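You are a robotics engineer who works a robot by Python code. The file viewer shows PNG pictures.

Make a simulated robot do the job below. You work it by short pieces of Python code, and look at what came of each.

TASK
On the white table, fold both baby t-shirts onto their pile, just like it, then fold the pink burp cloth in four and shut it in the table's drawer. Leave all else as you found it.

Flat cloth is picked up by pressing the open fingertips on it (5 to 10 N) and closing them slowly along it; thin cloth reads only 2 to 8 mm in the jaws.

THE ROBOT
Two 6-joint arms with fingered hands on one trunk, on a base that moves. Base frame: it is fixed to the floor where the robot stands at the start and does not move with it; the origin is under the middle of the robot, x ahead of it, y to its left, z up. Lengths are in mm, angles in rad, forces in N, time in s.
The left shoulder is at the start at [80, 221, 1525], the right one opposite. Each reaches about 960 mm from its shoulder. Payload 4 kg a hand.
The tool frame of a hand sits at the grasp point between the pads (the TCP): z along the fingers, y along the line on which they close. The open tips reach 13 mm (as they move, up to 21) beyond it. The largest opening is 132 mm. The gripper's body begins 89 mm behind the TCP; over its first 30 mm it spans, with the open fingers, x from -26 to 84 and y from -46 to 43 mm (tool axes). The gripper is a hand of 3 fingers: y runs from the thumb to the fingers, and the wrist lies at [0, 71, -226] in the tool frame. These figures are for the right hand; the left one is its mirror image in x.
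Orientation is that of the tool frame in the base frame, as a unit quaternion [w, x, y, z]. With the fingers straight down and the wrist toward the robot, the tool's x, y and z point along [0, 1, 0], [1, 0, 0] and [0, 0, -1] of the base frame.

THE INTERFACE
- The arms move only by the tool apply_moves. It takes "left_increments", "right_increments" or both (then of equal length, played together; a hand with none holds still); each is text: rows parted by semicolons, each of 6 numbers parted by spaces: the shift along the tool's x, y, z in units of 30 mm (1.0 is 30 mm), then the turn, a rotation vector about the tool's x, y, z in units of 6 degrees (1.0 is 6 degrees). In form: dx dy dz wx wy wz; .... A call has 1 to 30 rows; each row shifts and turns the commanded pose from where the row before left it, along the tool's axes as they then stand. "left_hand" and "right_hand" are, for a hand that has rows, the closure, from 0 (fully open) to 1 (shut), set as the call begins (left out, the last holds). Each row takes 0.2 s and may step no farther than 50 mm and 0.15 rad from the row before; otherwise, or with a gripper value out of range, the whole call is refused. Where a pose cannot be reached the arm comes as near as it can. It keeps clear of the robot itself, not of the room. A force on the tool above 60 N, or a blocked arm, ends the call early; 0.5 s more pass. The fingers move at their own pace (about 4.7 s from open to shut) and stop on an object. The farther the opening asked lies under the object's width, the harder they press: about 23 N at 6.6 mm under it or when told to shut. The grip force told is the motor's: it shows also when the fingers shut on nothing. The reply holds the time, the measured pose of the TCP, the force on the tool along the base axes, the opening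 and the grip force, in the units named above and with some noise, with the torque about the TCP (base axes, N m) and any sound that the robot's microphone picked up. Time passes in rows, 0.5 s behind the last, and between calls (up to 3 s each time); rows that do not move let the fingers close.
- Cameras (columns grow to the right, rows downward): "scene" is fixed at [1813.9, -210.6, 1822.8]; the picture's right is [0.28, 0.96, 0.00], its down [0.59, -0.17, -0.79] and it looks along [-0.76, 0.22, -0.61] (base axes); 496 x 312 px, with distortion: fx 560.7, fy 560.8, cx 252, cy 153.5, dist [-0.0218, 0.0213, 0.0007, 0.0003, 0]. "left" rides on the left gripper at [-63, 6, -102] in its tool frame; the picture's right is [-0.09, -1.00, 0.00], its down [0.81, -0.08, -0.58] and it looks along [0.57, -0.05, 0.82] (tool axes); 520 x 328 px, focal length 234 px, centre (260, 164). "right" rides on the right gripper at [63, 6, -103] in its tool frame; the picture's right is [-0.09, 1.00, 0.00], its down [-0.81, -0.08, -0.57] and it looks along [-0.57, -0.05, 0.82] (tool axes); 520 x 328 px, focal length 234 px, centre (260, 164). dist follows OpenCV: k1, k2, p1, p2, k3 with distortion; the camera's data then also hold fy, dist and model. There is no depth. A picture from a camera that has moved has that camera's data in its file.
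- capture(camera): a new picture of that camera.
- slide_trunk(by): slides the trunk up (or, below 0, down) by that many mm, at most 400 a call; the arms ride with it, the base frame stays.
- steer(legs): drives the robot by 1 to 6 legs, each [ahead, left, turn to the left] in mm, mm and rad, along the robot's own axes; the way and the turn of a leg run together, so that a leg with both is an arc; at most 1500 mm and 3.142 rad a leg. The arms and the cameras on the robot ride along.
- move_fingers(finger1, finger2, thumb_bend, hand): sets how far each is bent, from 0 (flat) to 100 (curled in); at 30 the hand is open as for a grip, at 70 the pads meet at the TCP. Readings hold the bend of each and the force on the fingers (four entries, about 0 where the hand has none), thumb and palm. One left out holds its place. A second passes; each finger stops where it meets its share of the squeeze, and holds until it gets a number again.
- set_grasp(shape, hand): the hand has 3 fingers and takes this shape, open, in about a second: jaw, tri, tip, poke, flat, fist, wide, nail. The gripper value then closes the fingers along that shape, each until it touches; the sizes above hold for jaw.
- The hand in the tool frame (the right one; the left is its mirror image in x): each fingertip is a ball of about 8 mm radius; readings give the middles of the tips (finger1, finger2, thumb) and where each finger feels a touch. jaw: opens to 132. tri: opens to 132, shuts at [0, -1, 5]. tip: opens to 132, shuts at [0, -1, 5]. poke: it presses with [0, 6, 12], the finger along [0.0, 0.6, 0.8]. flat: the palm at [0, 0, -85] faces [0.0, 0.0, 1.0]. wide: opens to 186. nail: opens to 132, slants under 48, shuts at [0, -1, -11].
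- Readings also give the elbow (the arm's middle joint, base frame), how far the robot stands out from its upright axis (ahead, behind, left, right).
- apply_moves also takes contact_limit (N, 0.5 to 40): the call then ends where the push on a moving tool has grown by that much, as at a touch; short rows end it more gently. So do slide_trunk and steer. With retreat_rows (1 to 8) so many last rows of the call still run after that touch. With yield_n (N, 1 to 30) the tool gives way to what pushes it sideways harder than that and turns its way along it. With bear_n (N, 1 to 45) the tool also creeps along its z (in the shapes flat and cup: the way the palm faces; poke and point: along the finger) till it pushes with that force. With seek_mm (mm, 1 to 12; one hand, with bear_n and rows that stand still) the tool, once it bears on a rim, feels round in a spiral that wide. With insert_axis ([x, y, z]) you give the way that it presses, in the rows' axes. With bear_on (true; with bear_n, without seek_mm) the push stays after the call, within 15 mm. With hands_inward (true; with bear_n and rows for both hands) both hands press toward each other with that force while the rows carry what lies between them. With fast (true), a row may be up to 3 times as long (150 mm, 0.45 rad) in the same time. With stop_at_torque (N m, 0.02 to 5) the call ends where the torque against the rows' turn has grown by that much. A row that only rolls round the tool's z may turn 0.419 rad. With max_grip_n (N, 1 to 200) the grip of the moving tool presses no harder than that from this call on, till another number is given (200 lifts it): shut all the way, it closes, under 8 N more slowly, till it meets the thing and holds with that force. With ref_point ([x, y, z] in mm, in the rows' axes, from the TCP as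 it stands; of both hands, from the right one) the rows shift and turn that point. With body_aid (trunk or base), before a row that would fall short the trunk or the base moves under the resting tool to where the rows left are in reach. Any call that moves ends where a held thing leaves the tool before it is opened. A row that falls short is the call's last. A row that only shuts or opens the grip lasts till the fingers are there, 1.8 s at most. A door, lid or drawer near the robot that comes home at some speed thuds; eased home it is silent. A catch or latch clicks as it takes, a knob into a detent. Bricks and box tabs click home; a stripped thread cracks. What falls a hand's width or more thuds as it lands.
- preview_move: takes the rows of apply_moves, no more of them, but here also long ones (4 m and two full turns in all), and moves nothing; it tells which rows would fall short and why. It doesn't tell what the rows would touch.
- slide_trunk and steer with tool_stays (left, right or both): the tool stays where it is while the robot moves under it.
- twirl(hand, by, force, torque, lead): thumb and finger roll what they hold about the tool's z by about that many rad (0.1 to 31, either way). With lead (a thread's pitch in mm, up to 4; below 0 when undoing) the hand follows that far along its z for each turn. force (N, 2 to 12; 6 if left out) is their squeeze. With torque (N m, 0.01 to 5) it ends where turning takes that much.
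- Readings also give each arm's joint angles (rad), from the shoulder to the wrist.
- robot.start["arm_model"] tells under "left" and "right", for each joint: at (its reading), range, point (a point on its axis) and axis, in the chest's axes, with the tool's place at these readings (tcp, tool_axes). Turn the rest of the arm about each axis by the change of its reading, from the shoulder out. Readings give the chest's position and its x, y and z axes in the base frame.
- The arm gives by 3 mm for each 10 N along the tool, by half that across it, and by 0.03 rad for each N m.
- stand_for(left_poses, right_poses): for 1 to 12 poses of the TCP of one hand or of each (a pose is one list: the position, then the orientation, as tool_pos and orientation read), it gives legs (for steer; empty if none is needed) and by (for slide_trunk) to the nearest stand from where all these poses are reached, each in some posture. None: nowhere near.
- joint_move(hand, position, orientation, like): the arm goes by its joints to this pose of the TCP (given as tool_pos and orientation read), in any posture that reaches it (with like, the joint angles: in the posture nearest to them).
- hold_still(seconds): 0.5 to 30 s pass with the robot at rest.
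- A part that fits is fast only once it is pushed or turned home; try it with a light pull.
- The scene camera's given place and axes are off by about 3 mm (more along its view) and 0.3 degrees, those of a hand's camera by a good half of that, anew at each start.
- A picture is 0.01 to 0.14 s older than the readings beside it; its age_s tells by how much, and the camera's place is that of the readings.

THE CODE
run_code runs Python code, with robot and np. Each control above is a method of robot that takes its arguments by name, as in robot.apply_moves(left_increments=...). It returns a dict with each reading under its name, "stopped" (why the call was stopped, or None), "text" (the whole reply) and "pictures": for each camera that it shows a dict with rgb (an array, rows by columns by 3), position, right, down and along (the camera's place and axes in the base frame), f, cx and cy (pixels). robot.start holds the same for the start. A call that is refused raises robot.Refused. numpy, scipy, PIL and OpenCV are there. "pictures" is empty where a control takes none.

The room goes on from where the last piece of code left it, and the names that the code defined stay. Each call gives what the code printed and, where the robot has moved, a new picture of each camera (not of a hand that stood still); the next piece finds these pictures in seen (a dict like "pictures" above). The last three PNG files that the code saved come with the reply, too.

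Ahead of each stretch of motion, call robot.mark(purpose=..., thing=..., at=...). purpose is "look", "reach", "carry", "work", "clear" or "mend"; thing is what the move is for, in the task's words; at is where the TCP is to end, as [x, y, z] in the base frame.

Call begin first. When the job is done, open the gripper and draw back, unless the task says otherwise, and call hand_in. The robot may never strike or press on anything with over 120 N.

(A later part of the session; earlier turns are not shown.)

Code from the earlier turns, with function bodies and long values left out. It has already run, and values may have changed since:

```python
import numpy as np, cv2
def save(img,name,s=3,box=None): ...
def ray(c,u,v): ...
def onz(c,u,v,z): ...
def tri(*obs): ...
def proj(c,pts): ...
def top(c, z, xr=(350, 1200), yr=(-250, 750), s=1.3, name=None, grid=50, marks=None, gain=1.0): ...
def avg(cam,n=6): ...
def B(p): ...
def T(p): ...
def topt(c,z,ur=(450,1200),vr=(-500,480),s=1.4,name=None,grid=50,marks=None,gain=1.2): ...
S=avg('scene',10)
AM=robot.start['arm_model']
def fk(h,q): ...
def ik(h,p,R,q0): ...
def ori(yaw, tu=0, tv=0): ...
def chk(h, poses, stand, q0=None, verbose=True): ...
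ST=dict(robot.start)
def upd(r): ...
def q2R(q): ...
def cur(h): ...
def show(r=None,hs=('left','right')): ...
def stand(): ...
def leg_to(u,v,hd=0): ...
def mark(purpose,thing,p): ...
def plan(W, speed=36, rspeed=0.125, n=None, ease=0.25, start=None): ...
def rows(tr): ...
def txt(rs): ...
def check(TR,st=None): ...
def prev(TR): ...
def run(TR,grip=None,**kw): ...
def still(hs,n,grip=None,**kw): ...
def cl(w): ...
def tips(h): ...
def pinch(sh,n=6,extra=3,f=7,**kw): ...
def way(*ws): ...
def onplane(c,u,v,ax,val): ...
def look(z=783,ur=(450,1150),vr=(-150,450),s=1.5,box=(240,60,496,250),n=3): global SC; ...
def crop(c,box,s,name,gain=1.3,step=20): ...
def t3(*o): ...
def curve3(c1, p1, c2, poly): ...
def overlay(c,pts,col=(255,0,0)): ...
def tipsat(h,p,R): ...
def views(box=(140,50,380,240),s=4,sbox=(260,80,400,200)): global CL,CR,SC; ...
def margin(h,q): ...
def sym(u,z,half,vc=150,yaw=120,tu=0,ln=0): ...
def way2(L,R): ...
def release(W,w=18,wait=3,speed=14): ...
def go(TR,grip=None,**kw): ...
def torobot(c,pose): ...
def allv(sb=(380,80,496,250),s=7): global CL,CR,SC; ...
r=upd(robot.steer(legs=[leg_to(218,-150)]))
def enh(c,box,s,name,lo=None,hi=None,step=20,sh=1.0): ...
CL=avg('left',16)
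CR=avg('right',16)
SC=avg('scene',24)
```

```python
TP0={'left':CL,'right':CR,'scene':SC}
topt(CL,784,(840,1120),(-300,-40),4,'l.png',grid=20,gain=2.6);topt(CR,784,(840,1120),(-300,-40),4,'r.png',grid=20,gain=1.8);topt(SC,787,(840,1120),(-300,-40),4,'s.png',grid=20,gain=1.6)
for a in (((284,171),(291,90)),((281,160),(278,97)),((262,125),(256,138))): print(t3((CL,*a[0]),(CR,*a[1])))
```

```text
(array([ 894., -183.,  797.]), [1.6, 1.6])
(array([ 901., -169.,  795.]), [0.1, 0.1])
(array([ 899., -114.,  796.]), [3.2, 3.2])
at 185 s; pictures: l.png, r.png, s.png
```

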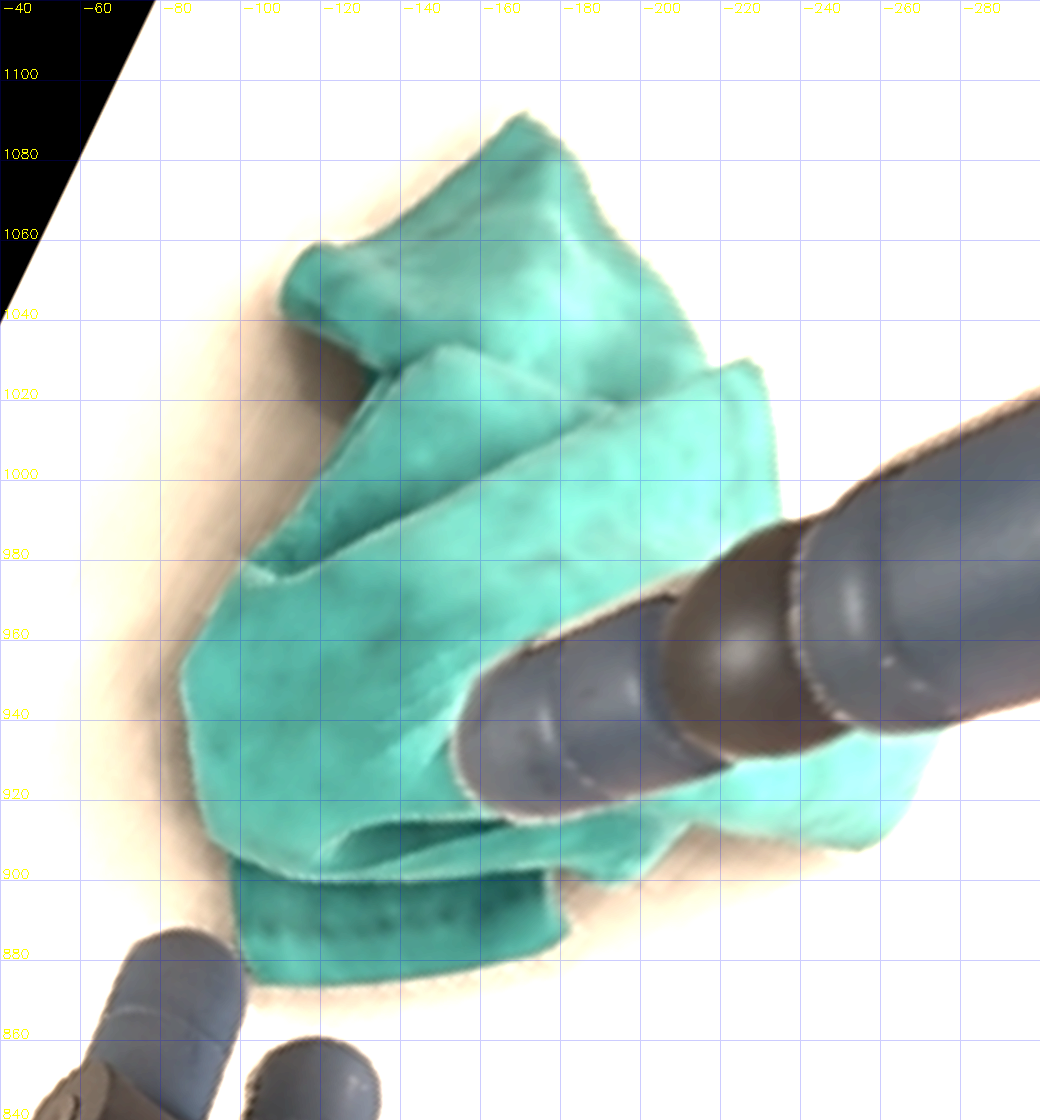

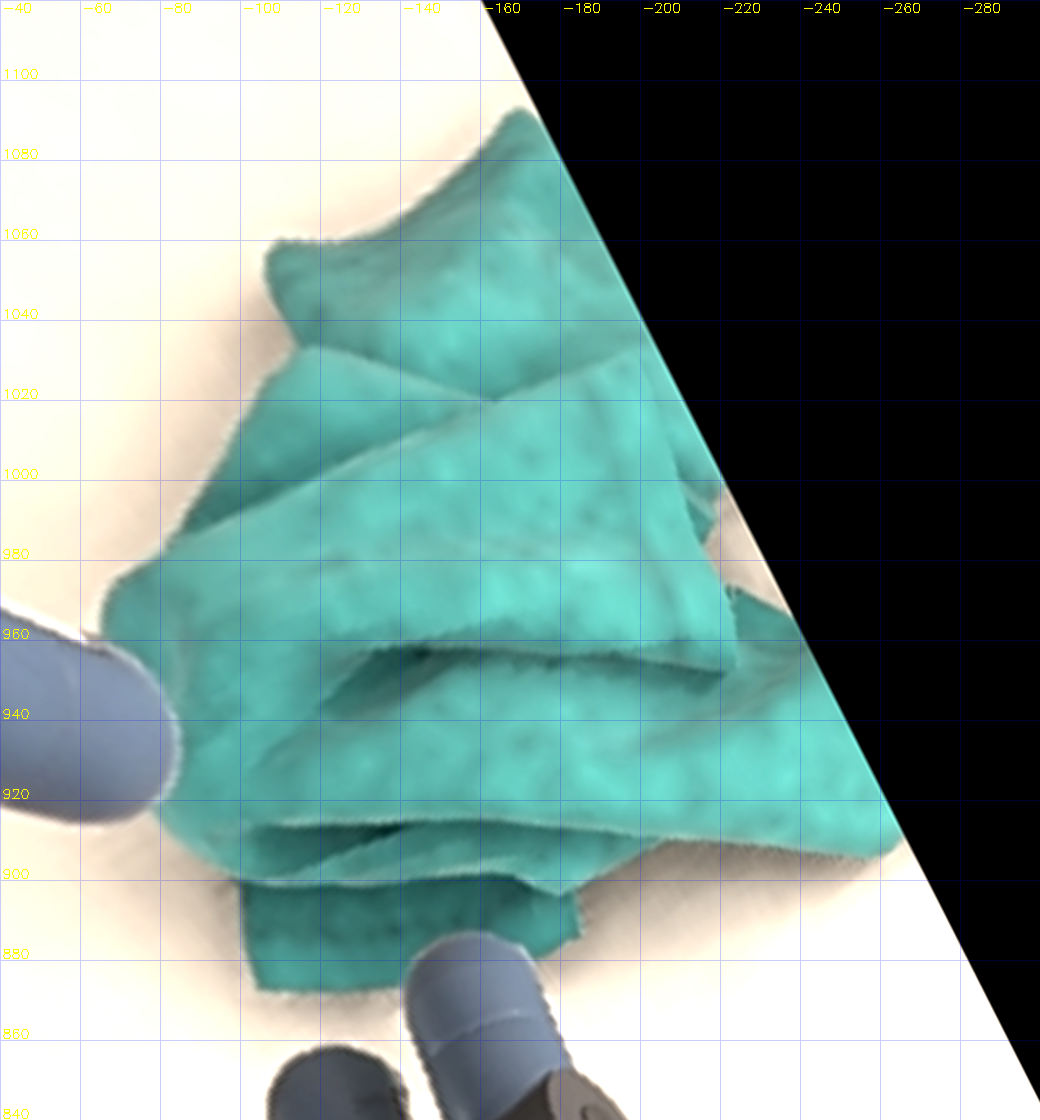

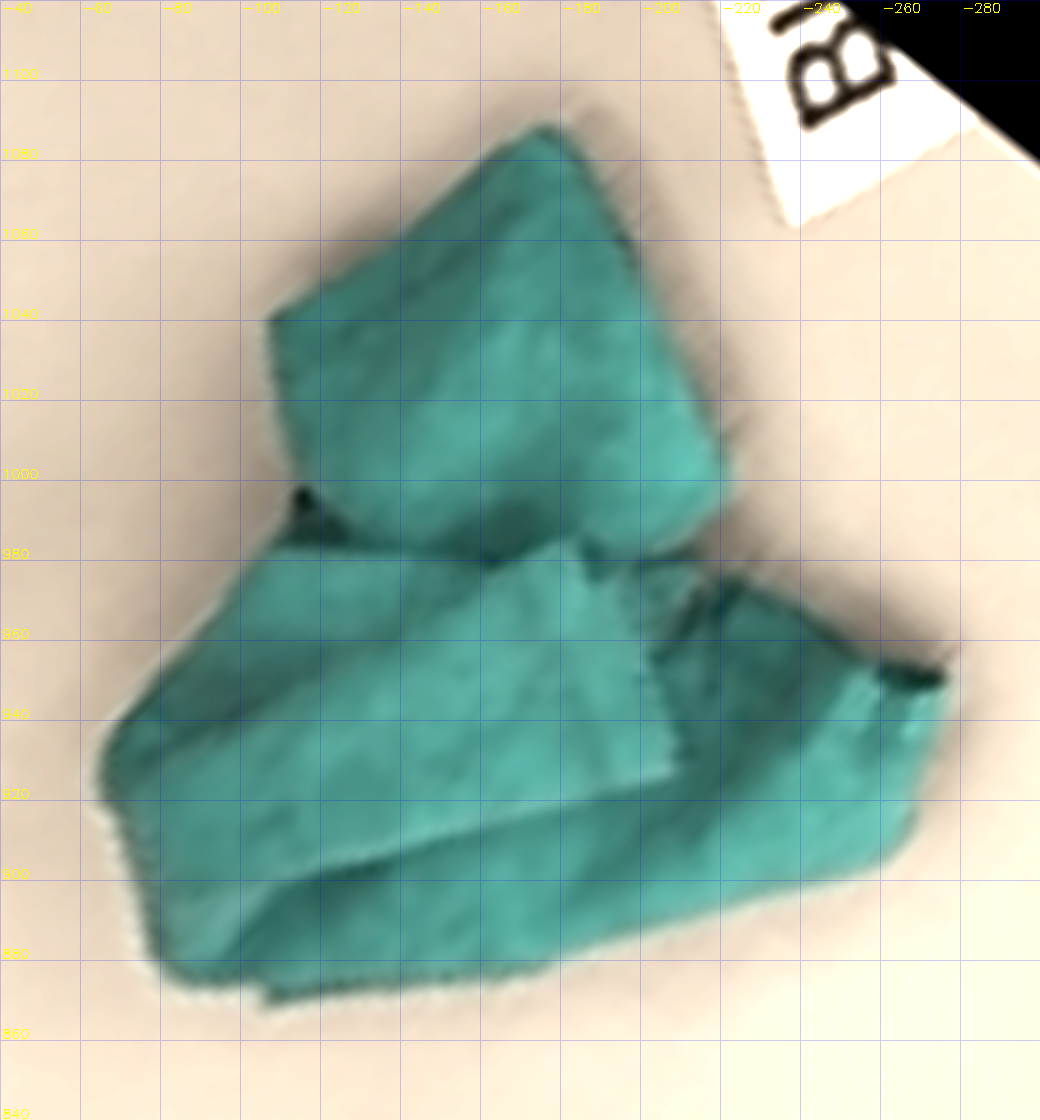

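```python
st=stand();print(st,ST.get('how far the robot stands out') or [ (k,v) for k,v in ST.items() if 'out' in k])
print([ (k,np.round(v,2).tolist()) for k,v in AM['left'].items() if k=='range'])
for z in (1390,1330):
    s2=(st[0],st[1],z,st[3])
    chk('left',[((880,-143,830),ori(90)),((894,-143,794),ori(90)),((760,-90,830),ori(90)),((620,-30,840),ori(80))],s2,ST['left_joint angles'])
    chk('right',[((900,-300,950),ori(-110,15)),((960,-150,794),ori(-90)),((960,-150,794),ori(-140)),((930,-130,794),ori(-70))],s2,ST['right_joint angles'])
topt(S,785,(480,950),(-150,420),2,'s.png',grid=50,gain=1.3)
```

```text
(np.float64(224.98153072767573), np.float64(-152.72197232694418), 1390.2, np.float64(0.7047907027983423)) [('stands out', [660.0, 290.0, 310.0, 310.0]), ("left joints allow a turn about the tool's z of", [1.92, -0.175]), ("right joints allow a turn about the tool's z of", [0.0, -2.094]), ('left hand out of reach, approached as far as the arm can', "row 16 (row 16: the arm would meet the robot's body; short by 15.0 mm and 0.035 rad)")]
[('range', [[-1.87, 1.87], [-1.15, 2.16], [0.0, 0.0], [0.03, 2.57], [-2.86, 2.86], [-2.01, 2.01], [-3.0, 3.0]])]
left [ 880 -143  830] [-0.25  0.63  0.9   0.69 -1.38  1.73] err 0.0
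left [ 894 -143  794] [-0.25  0.74  0.57  0.73 -1.23  1.58] err 0.0
left [760 -90 830] [-0.2   0.22  1.53  0.68 -1.58  1.83] err 0.0
left [620 -30 840] [-0.1  -0.14  1.97  0.72 -1.83  1.68] err 0.0
right [ 900 -300  950] [-0.    0.39  1.59  0.65 -1.46  1.95] err 0.0
right [ 960 -150  794] [-0.23  0.94  0.21  0.79 -1.01  1.42] err 29.9
right [ 960 -150  794] [-0.28  0.93  0.21  0.52 -0.54  2.37] err 1.4
right [ 930 -130  794] [-0.26  0.94  0.21  0.74 -1.21  1.2 ] err 29.2
left [ 880 -143  830] [-0.25  0.61  1.1   0.68 -1.52  1.84] err 0.0
left [ 894 -143  794] [-0.25  0.67  0.89  0.69 -1.41  1.75] err 0.0
left [760 -90 830] [-0.2   0.24  1.67  0.69 -1.71  1.94] err 0.0
left [620 -30 840] [-0.1  -0.1   2.11  0.76 -1.96  1.81] err 0.0
right [ 900 -300  950] [-0.    0.45  1.69  0.64 -1.59  2.04] err 0.0
right [ 960 -150  794] [-0.22  1.02  0.21  0.75 -1.14  1.51] err 9.9
right [ 960 -150  794] [-0.28  1.1   0.03  0.49 -0.6   2.4 ] err 17.9
right [ 930 -130  794] [-0.26  1.03  0.21  0.71 -1.34  1.28] err 9.9
at 185 s; pictures: s.png
```

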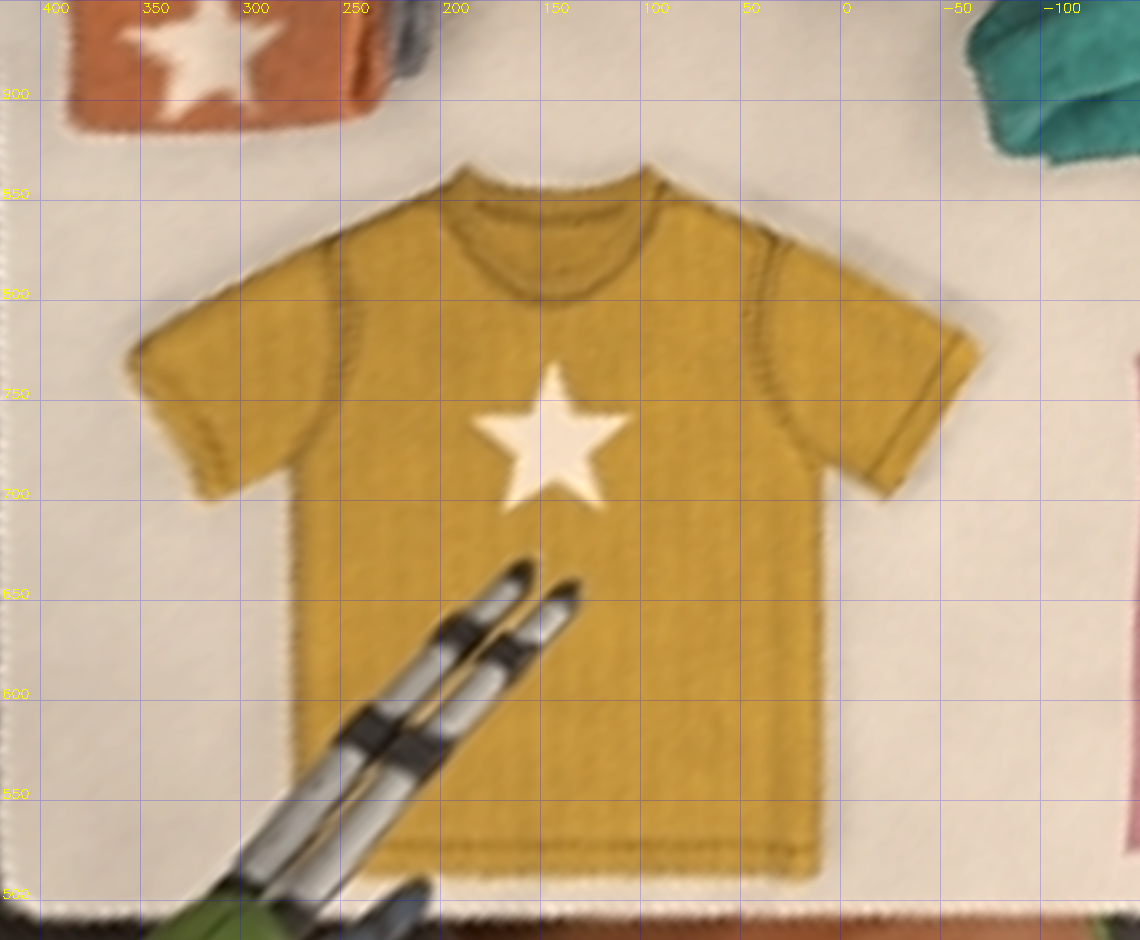

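```python
crop(CL,(320,190,520,328),6,'l.png',1.8);crop(SC,(100,200,280,312),6,'s.png',1.2,step=10)
for z in (800,850,900,950,1000,1100): print(z,T(onz(SC,197,268,z)).round(),T(onz(SC,178,282,z)).round(),T(onz(CL,507,292,z)).round(),T(onz(CL,430,237,z)).round())
print(T(ST['right_elbow']) if 'right_elbow' in ST else [k for k in ST])
```

```text
800 [ 822. -440.  800.] [ 830. -498.  800.] [ 1458. -1429.   800.] [1106. -585.  800.]
850 [ 860. -462.  850.] [ 867. -517.  850.] [ 1327. -1133.   850.] [1048. -465.  850.]
900 [ 898. -484.  900.] [ 905. -536.  900.] [1195. -837.  900.] [ 990. -346.  900.]
950 [ 936. -506.  950.] [ 942. -555.  950.] [1063. -541.  950.] [ 931. -226.  950.]
1000 [ 973. -527. 1000.] [ 979. -574. 1000.] [ 931. -245. 1000.] [ 873. -106. 1000.]
1100 [1049. -571. 1100.] [1054. -612. 1100.] [ 668.  346. 1100.] [ 756.  133. 1100.]
[ 374.48630321 -342.37115636 1021.        ]
at 185 s; pictures: l.png, s.png
```

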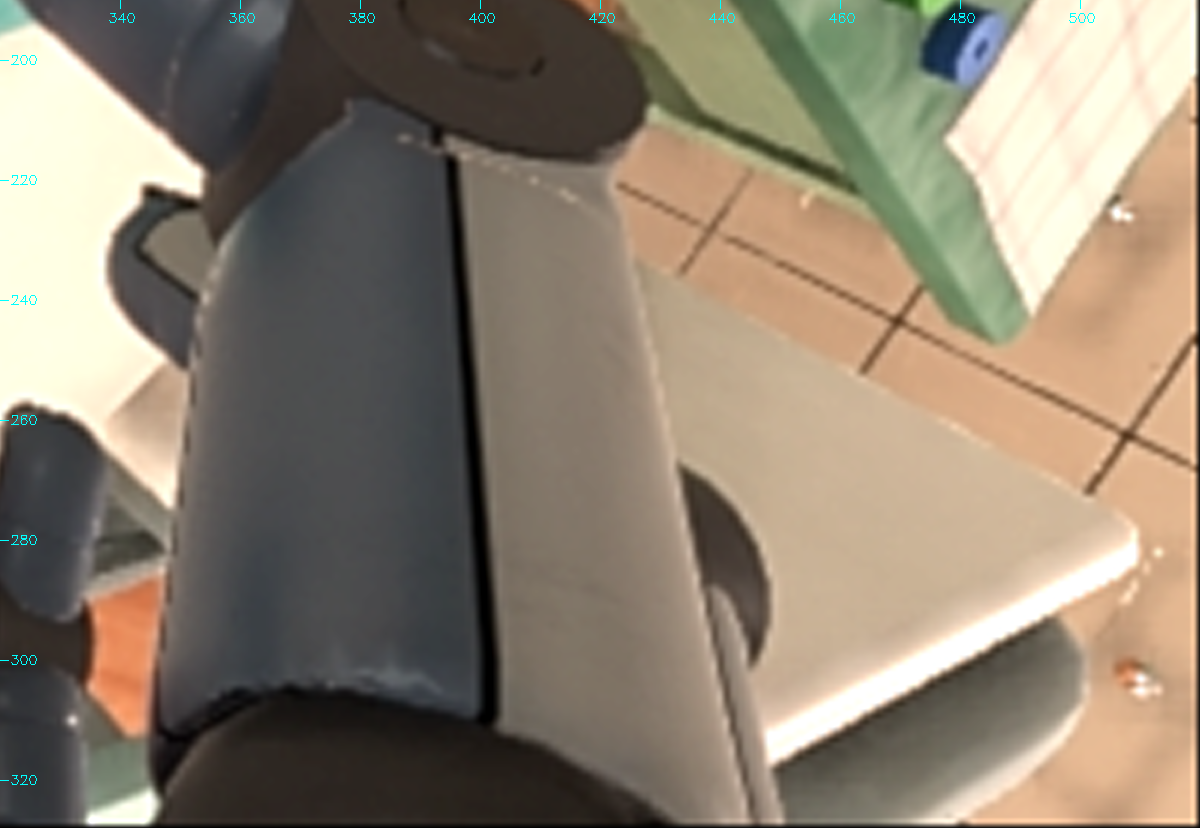

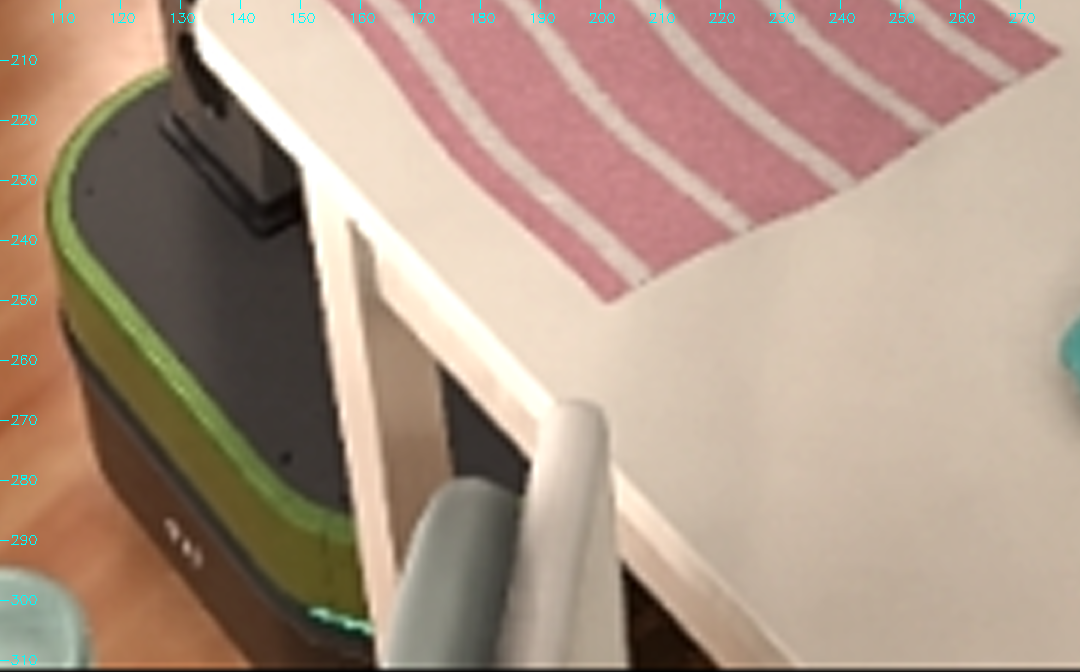

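```python
mark('reach','teal baby t-shirt',(892,-143,800))
W=way2([((862,-125,865),ori(105,8)),((876,-143,806),ori(90)),((892,-143,800),ori(90))],
       [((858,-262,955),ori(-128,24)),((866,-292,962),ori(-120,20)),((868,-295,963),ori(-120,20))])
TR=plan(W,speed=26);go(TR,{'left':cl(30)})
views((160,60,380,230),5,(260,170,380,300));print(np.round(tips('left')))
```

```text
left n 12 maxerr 0.0 at 3 qmin [-0.26  0.06  0.64  0.21 -1.32  1.61] qmax [-0.24  0.72  1.86  0.72 -0.78  2.61] dq 0.22 step 28 0.12
right n 12 maxerr 0.0 at 0 qmin [-0.37  0.09  1.82  0.05 -1.34  2.1 ] qmax [-0.03  0.24  1.88  0.58 -0.76  2.77] dq 0.09 step 14 0.06
t 188.1 stopped: None []
left [ 891.8 -144.9  799.9] yaw 90 z [ 0.  0. -1.] F [-0.7 -0.9 -0.4] w 30.4 g 0.0 ff [0.1, 0.0, 0.0, 0.0, 0.0, 0.1] q [-0.25  0.75  0.6   0.72 -1.24  1.61]
right [ 867.4 -297.4  963.2] yaw -119 z [ 0.34  0.   -0.94] F [0.5 0.9 0.1] w 27.6 g 0.0 ff [0.0, 0.1, 0.1, 0.0, 0.1, 0.0] q [-0.02  0.26  1.81  0.59 -1.34  2.09]
[[ 903. -122.  795.]
 [ 880. -122.  795.]
 [ 892. -170.  796.]]
at 188 s; pictures: scene, right, left, l.png, r.png, s.png
```

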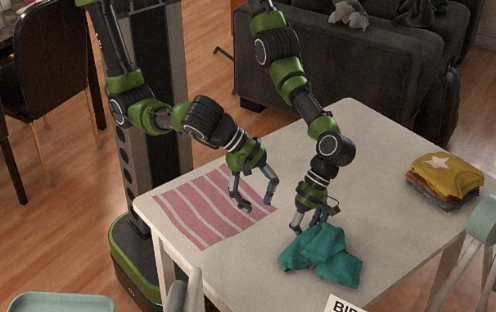

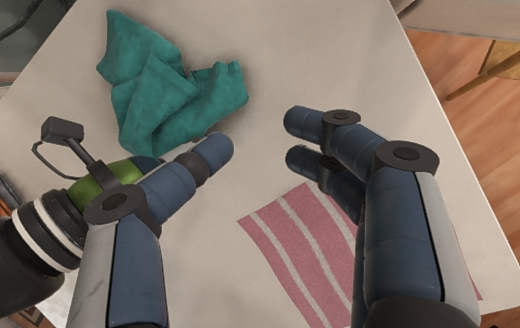

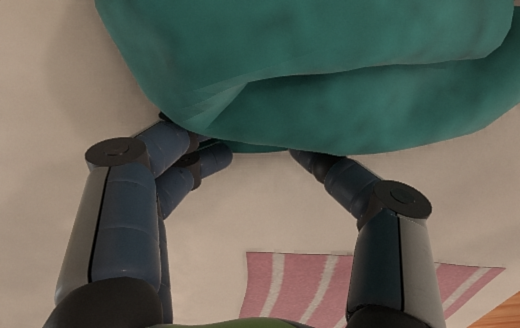

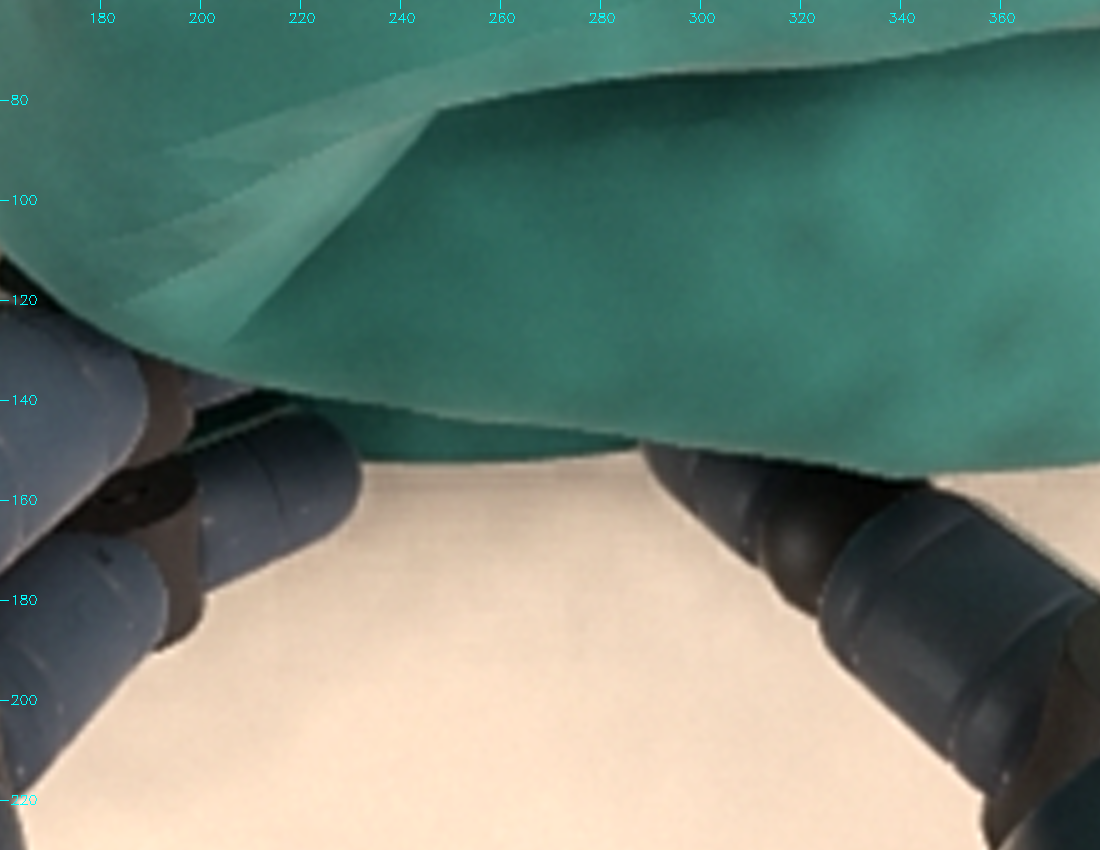

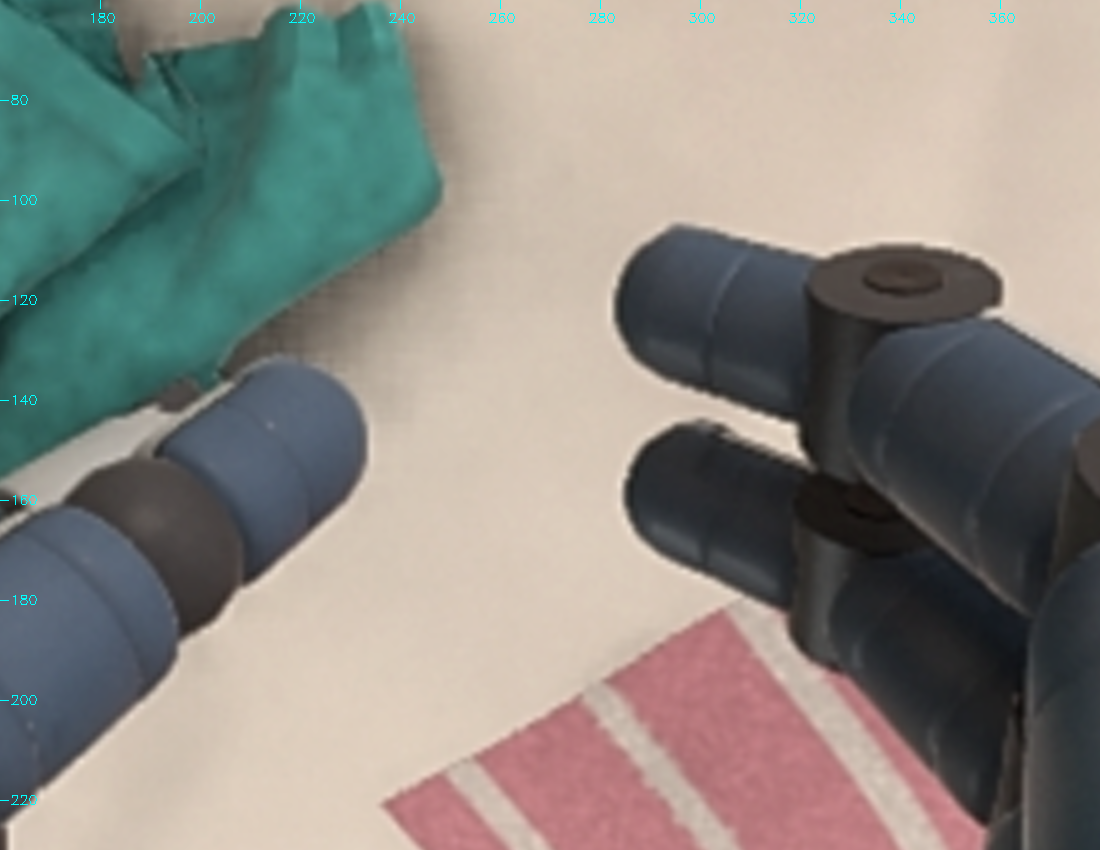

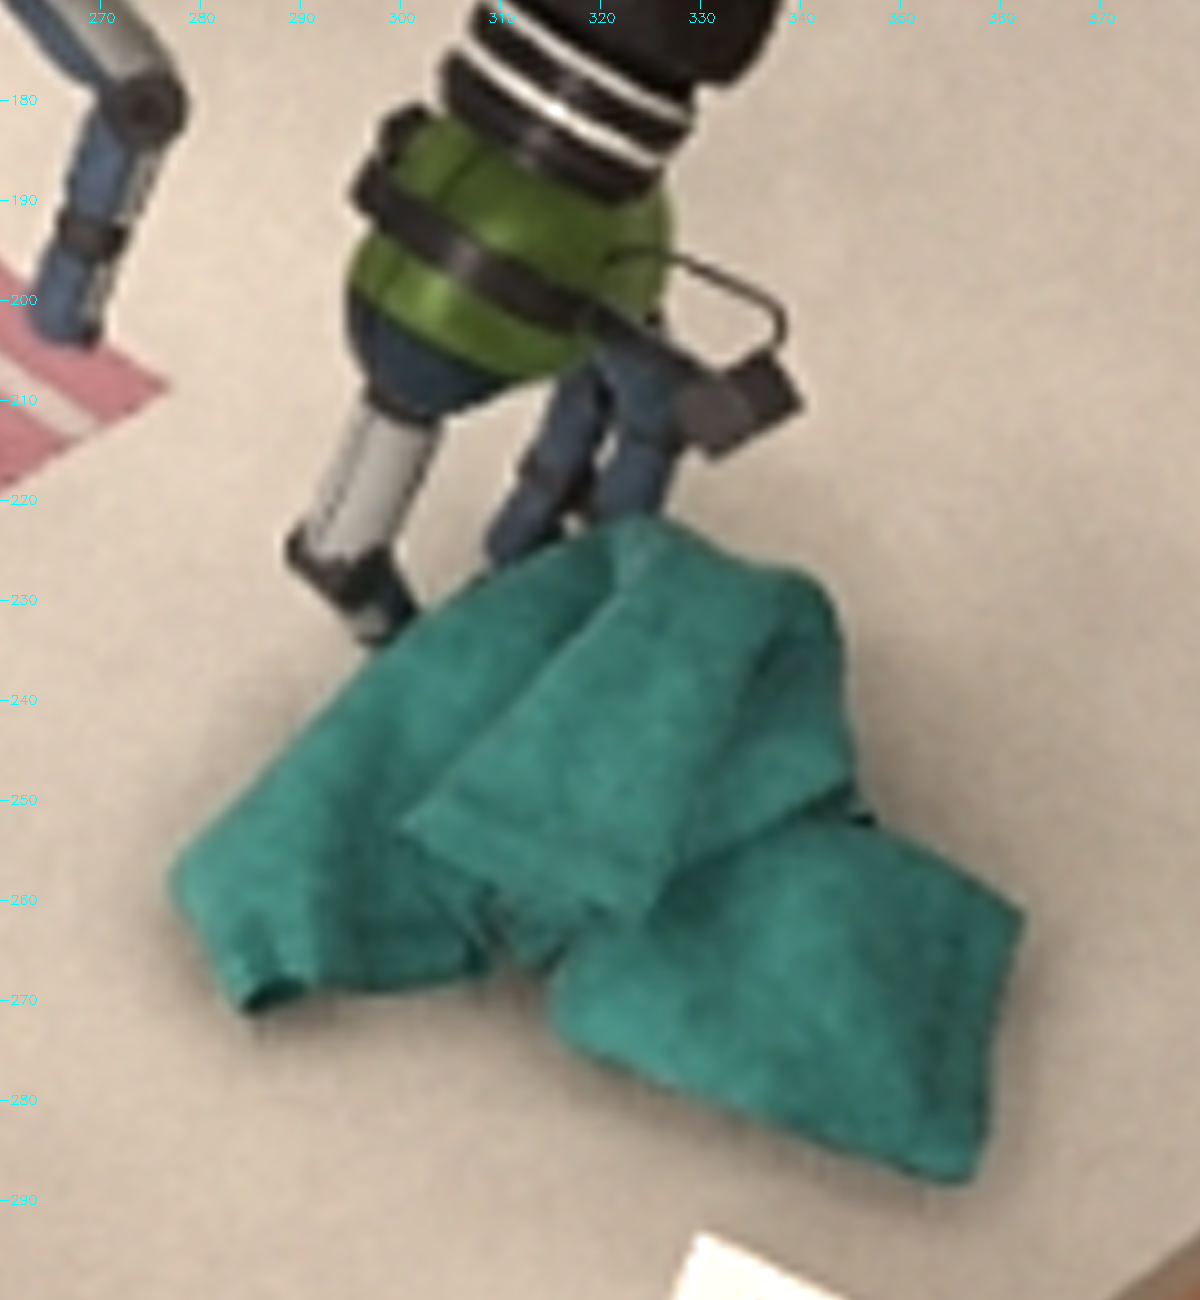

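```python
CR=avg('right',20);CL=avg('left',10)
enh(CR,(90,0,255,165),7,'r.png',sh=1.2);crop(CR,(90,0,255,165),7,'r2.png',1.9)
crop(CL,(80,0,520,200),3,'l.png',2.4)
```

```text
at 188 s; pictures: r.png, r2.png, l.png
```

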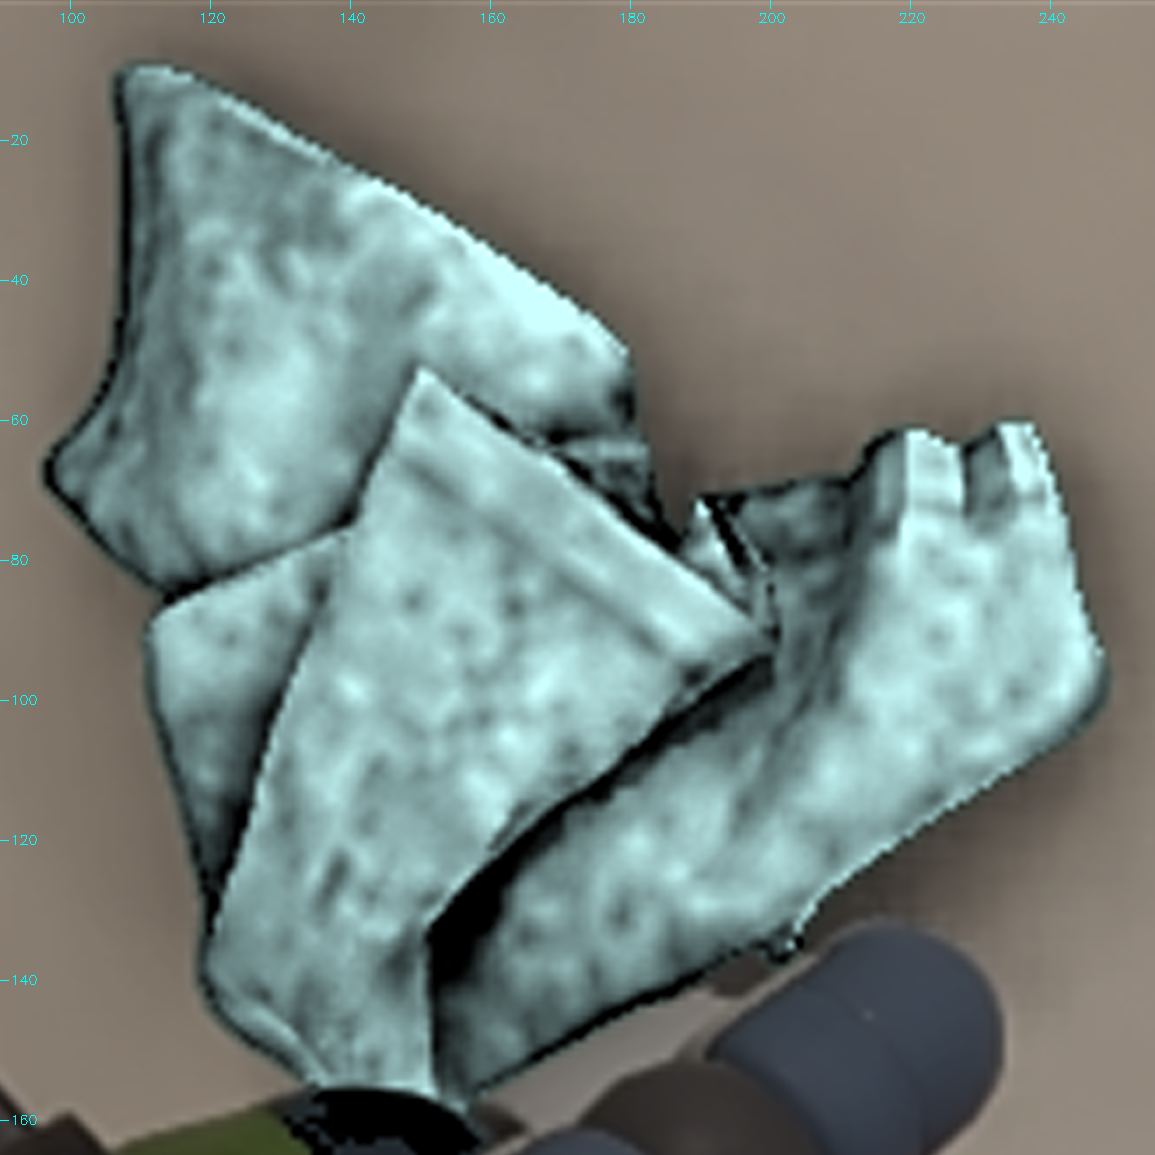

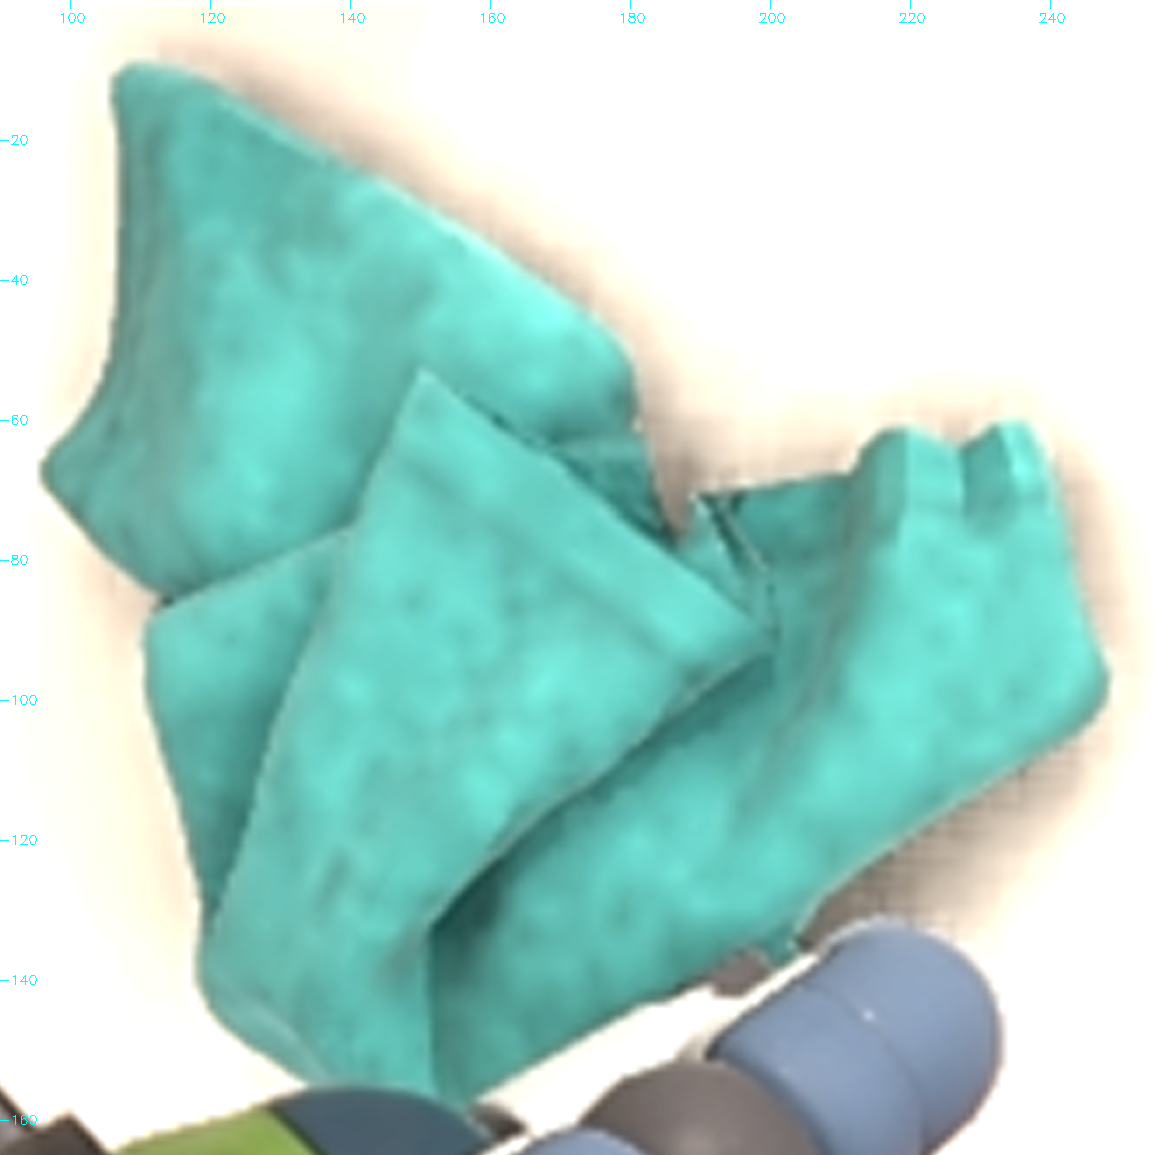

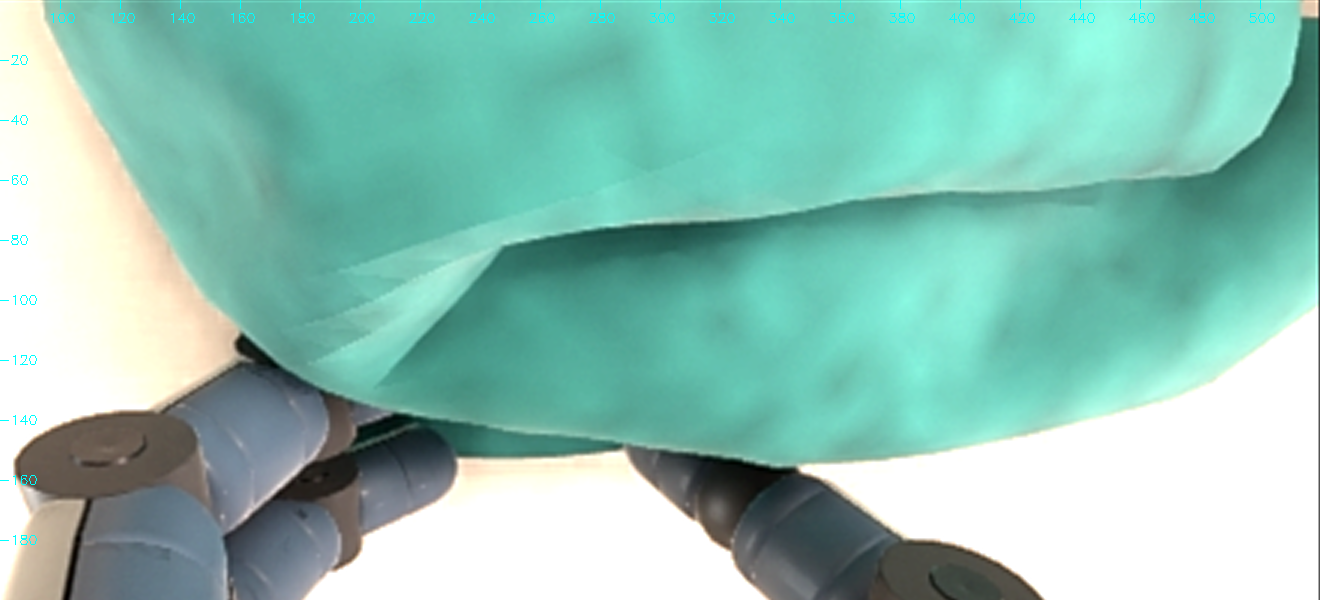

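```python
still(['left'],4,bear_n=7)
pinch({'left':(0,-7,0)})
mark('work','teal baby t-shirt: draw it open by its cuff',(800,-115,825))
TR=plan({'left':[((870,-146,812),ori(90)),((800,-115,825),ori(86))]},speed=18);go(TR)
allv((240,150,400,300),7)
```

```text
t 189.1 stopped: None []
left [ 892.9 -145.2  795.9] yaw 90 z [ 0.  0. -1.] F [-1.8  0.6  9.1] w 31.1 g 0.1 ff [0.0, 0.0, 0.0, 0.1, 0.0, 0.0] q [-0.25  0.77  0.53  0.72 -1.21  1.58]
t 191.6 stopped: None []
left [ 893.8 -153.1  795.9] yaw 90 z [ 0.  0. -1.] F [ 0.5 -0.6  5.2] w 0.0 g 22.8 ff [0.0, 0.0, 0.1, 0.0, 0.0, 0.0] q [-0.26  0.78  0.52  0.73 -1.2   1.58]
left n 8 maxerr 0.0 at 3 qmin [-0.26  0.35  0.58  0.69 -1.55  1.6 ] qmax [-0.23  0.75  1.32  0.72 -1.22  1.76] dq 0.14 step 17 0.01
t 194.6 stopped: None []
left [ 798.6 -113.9  823.3] yaw 86 z [-0. -0. -1.] F [ 0.5 -1.1  0. ] w 0.0 g 23.1 ff [0.0, 0.0, 0.1, 0.0, 0.0, 0.0] q [-0.23  0.37  1.3   0.69 -1.55  1.76]
at 195 s; pictures: scene, left, l.png, r.png, s.png
```

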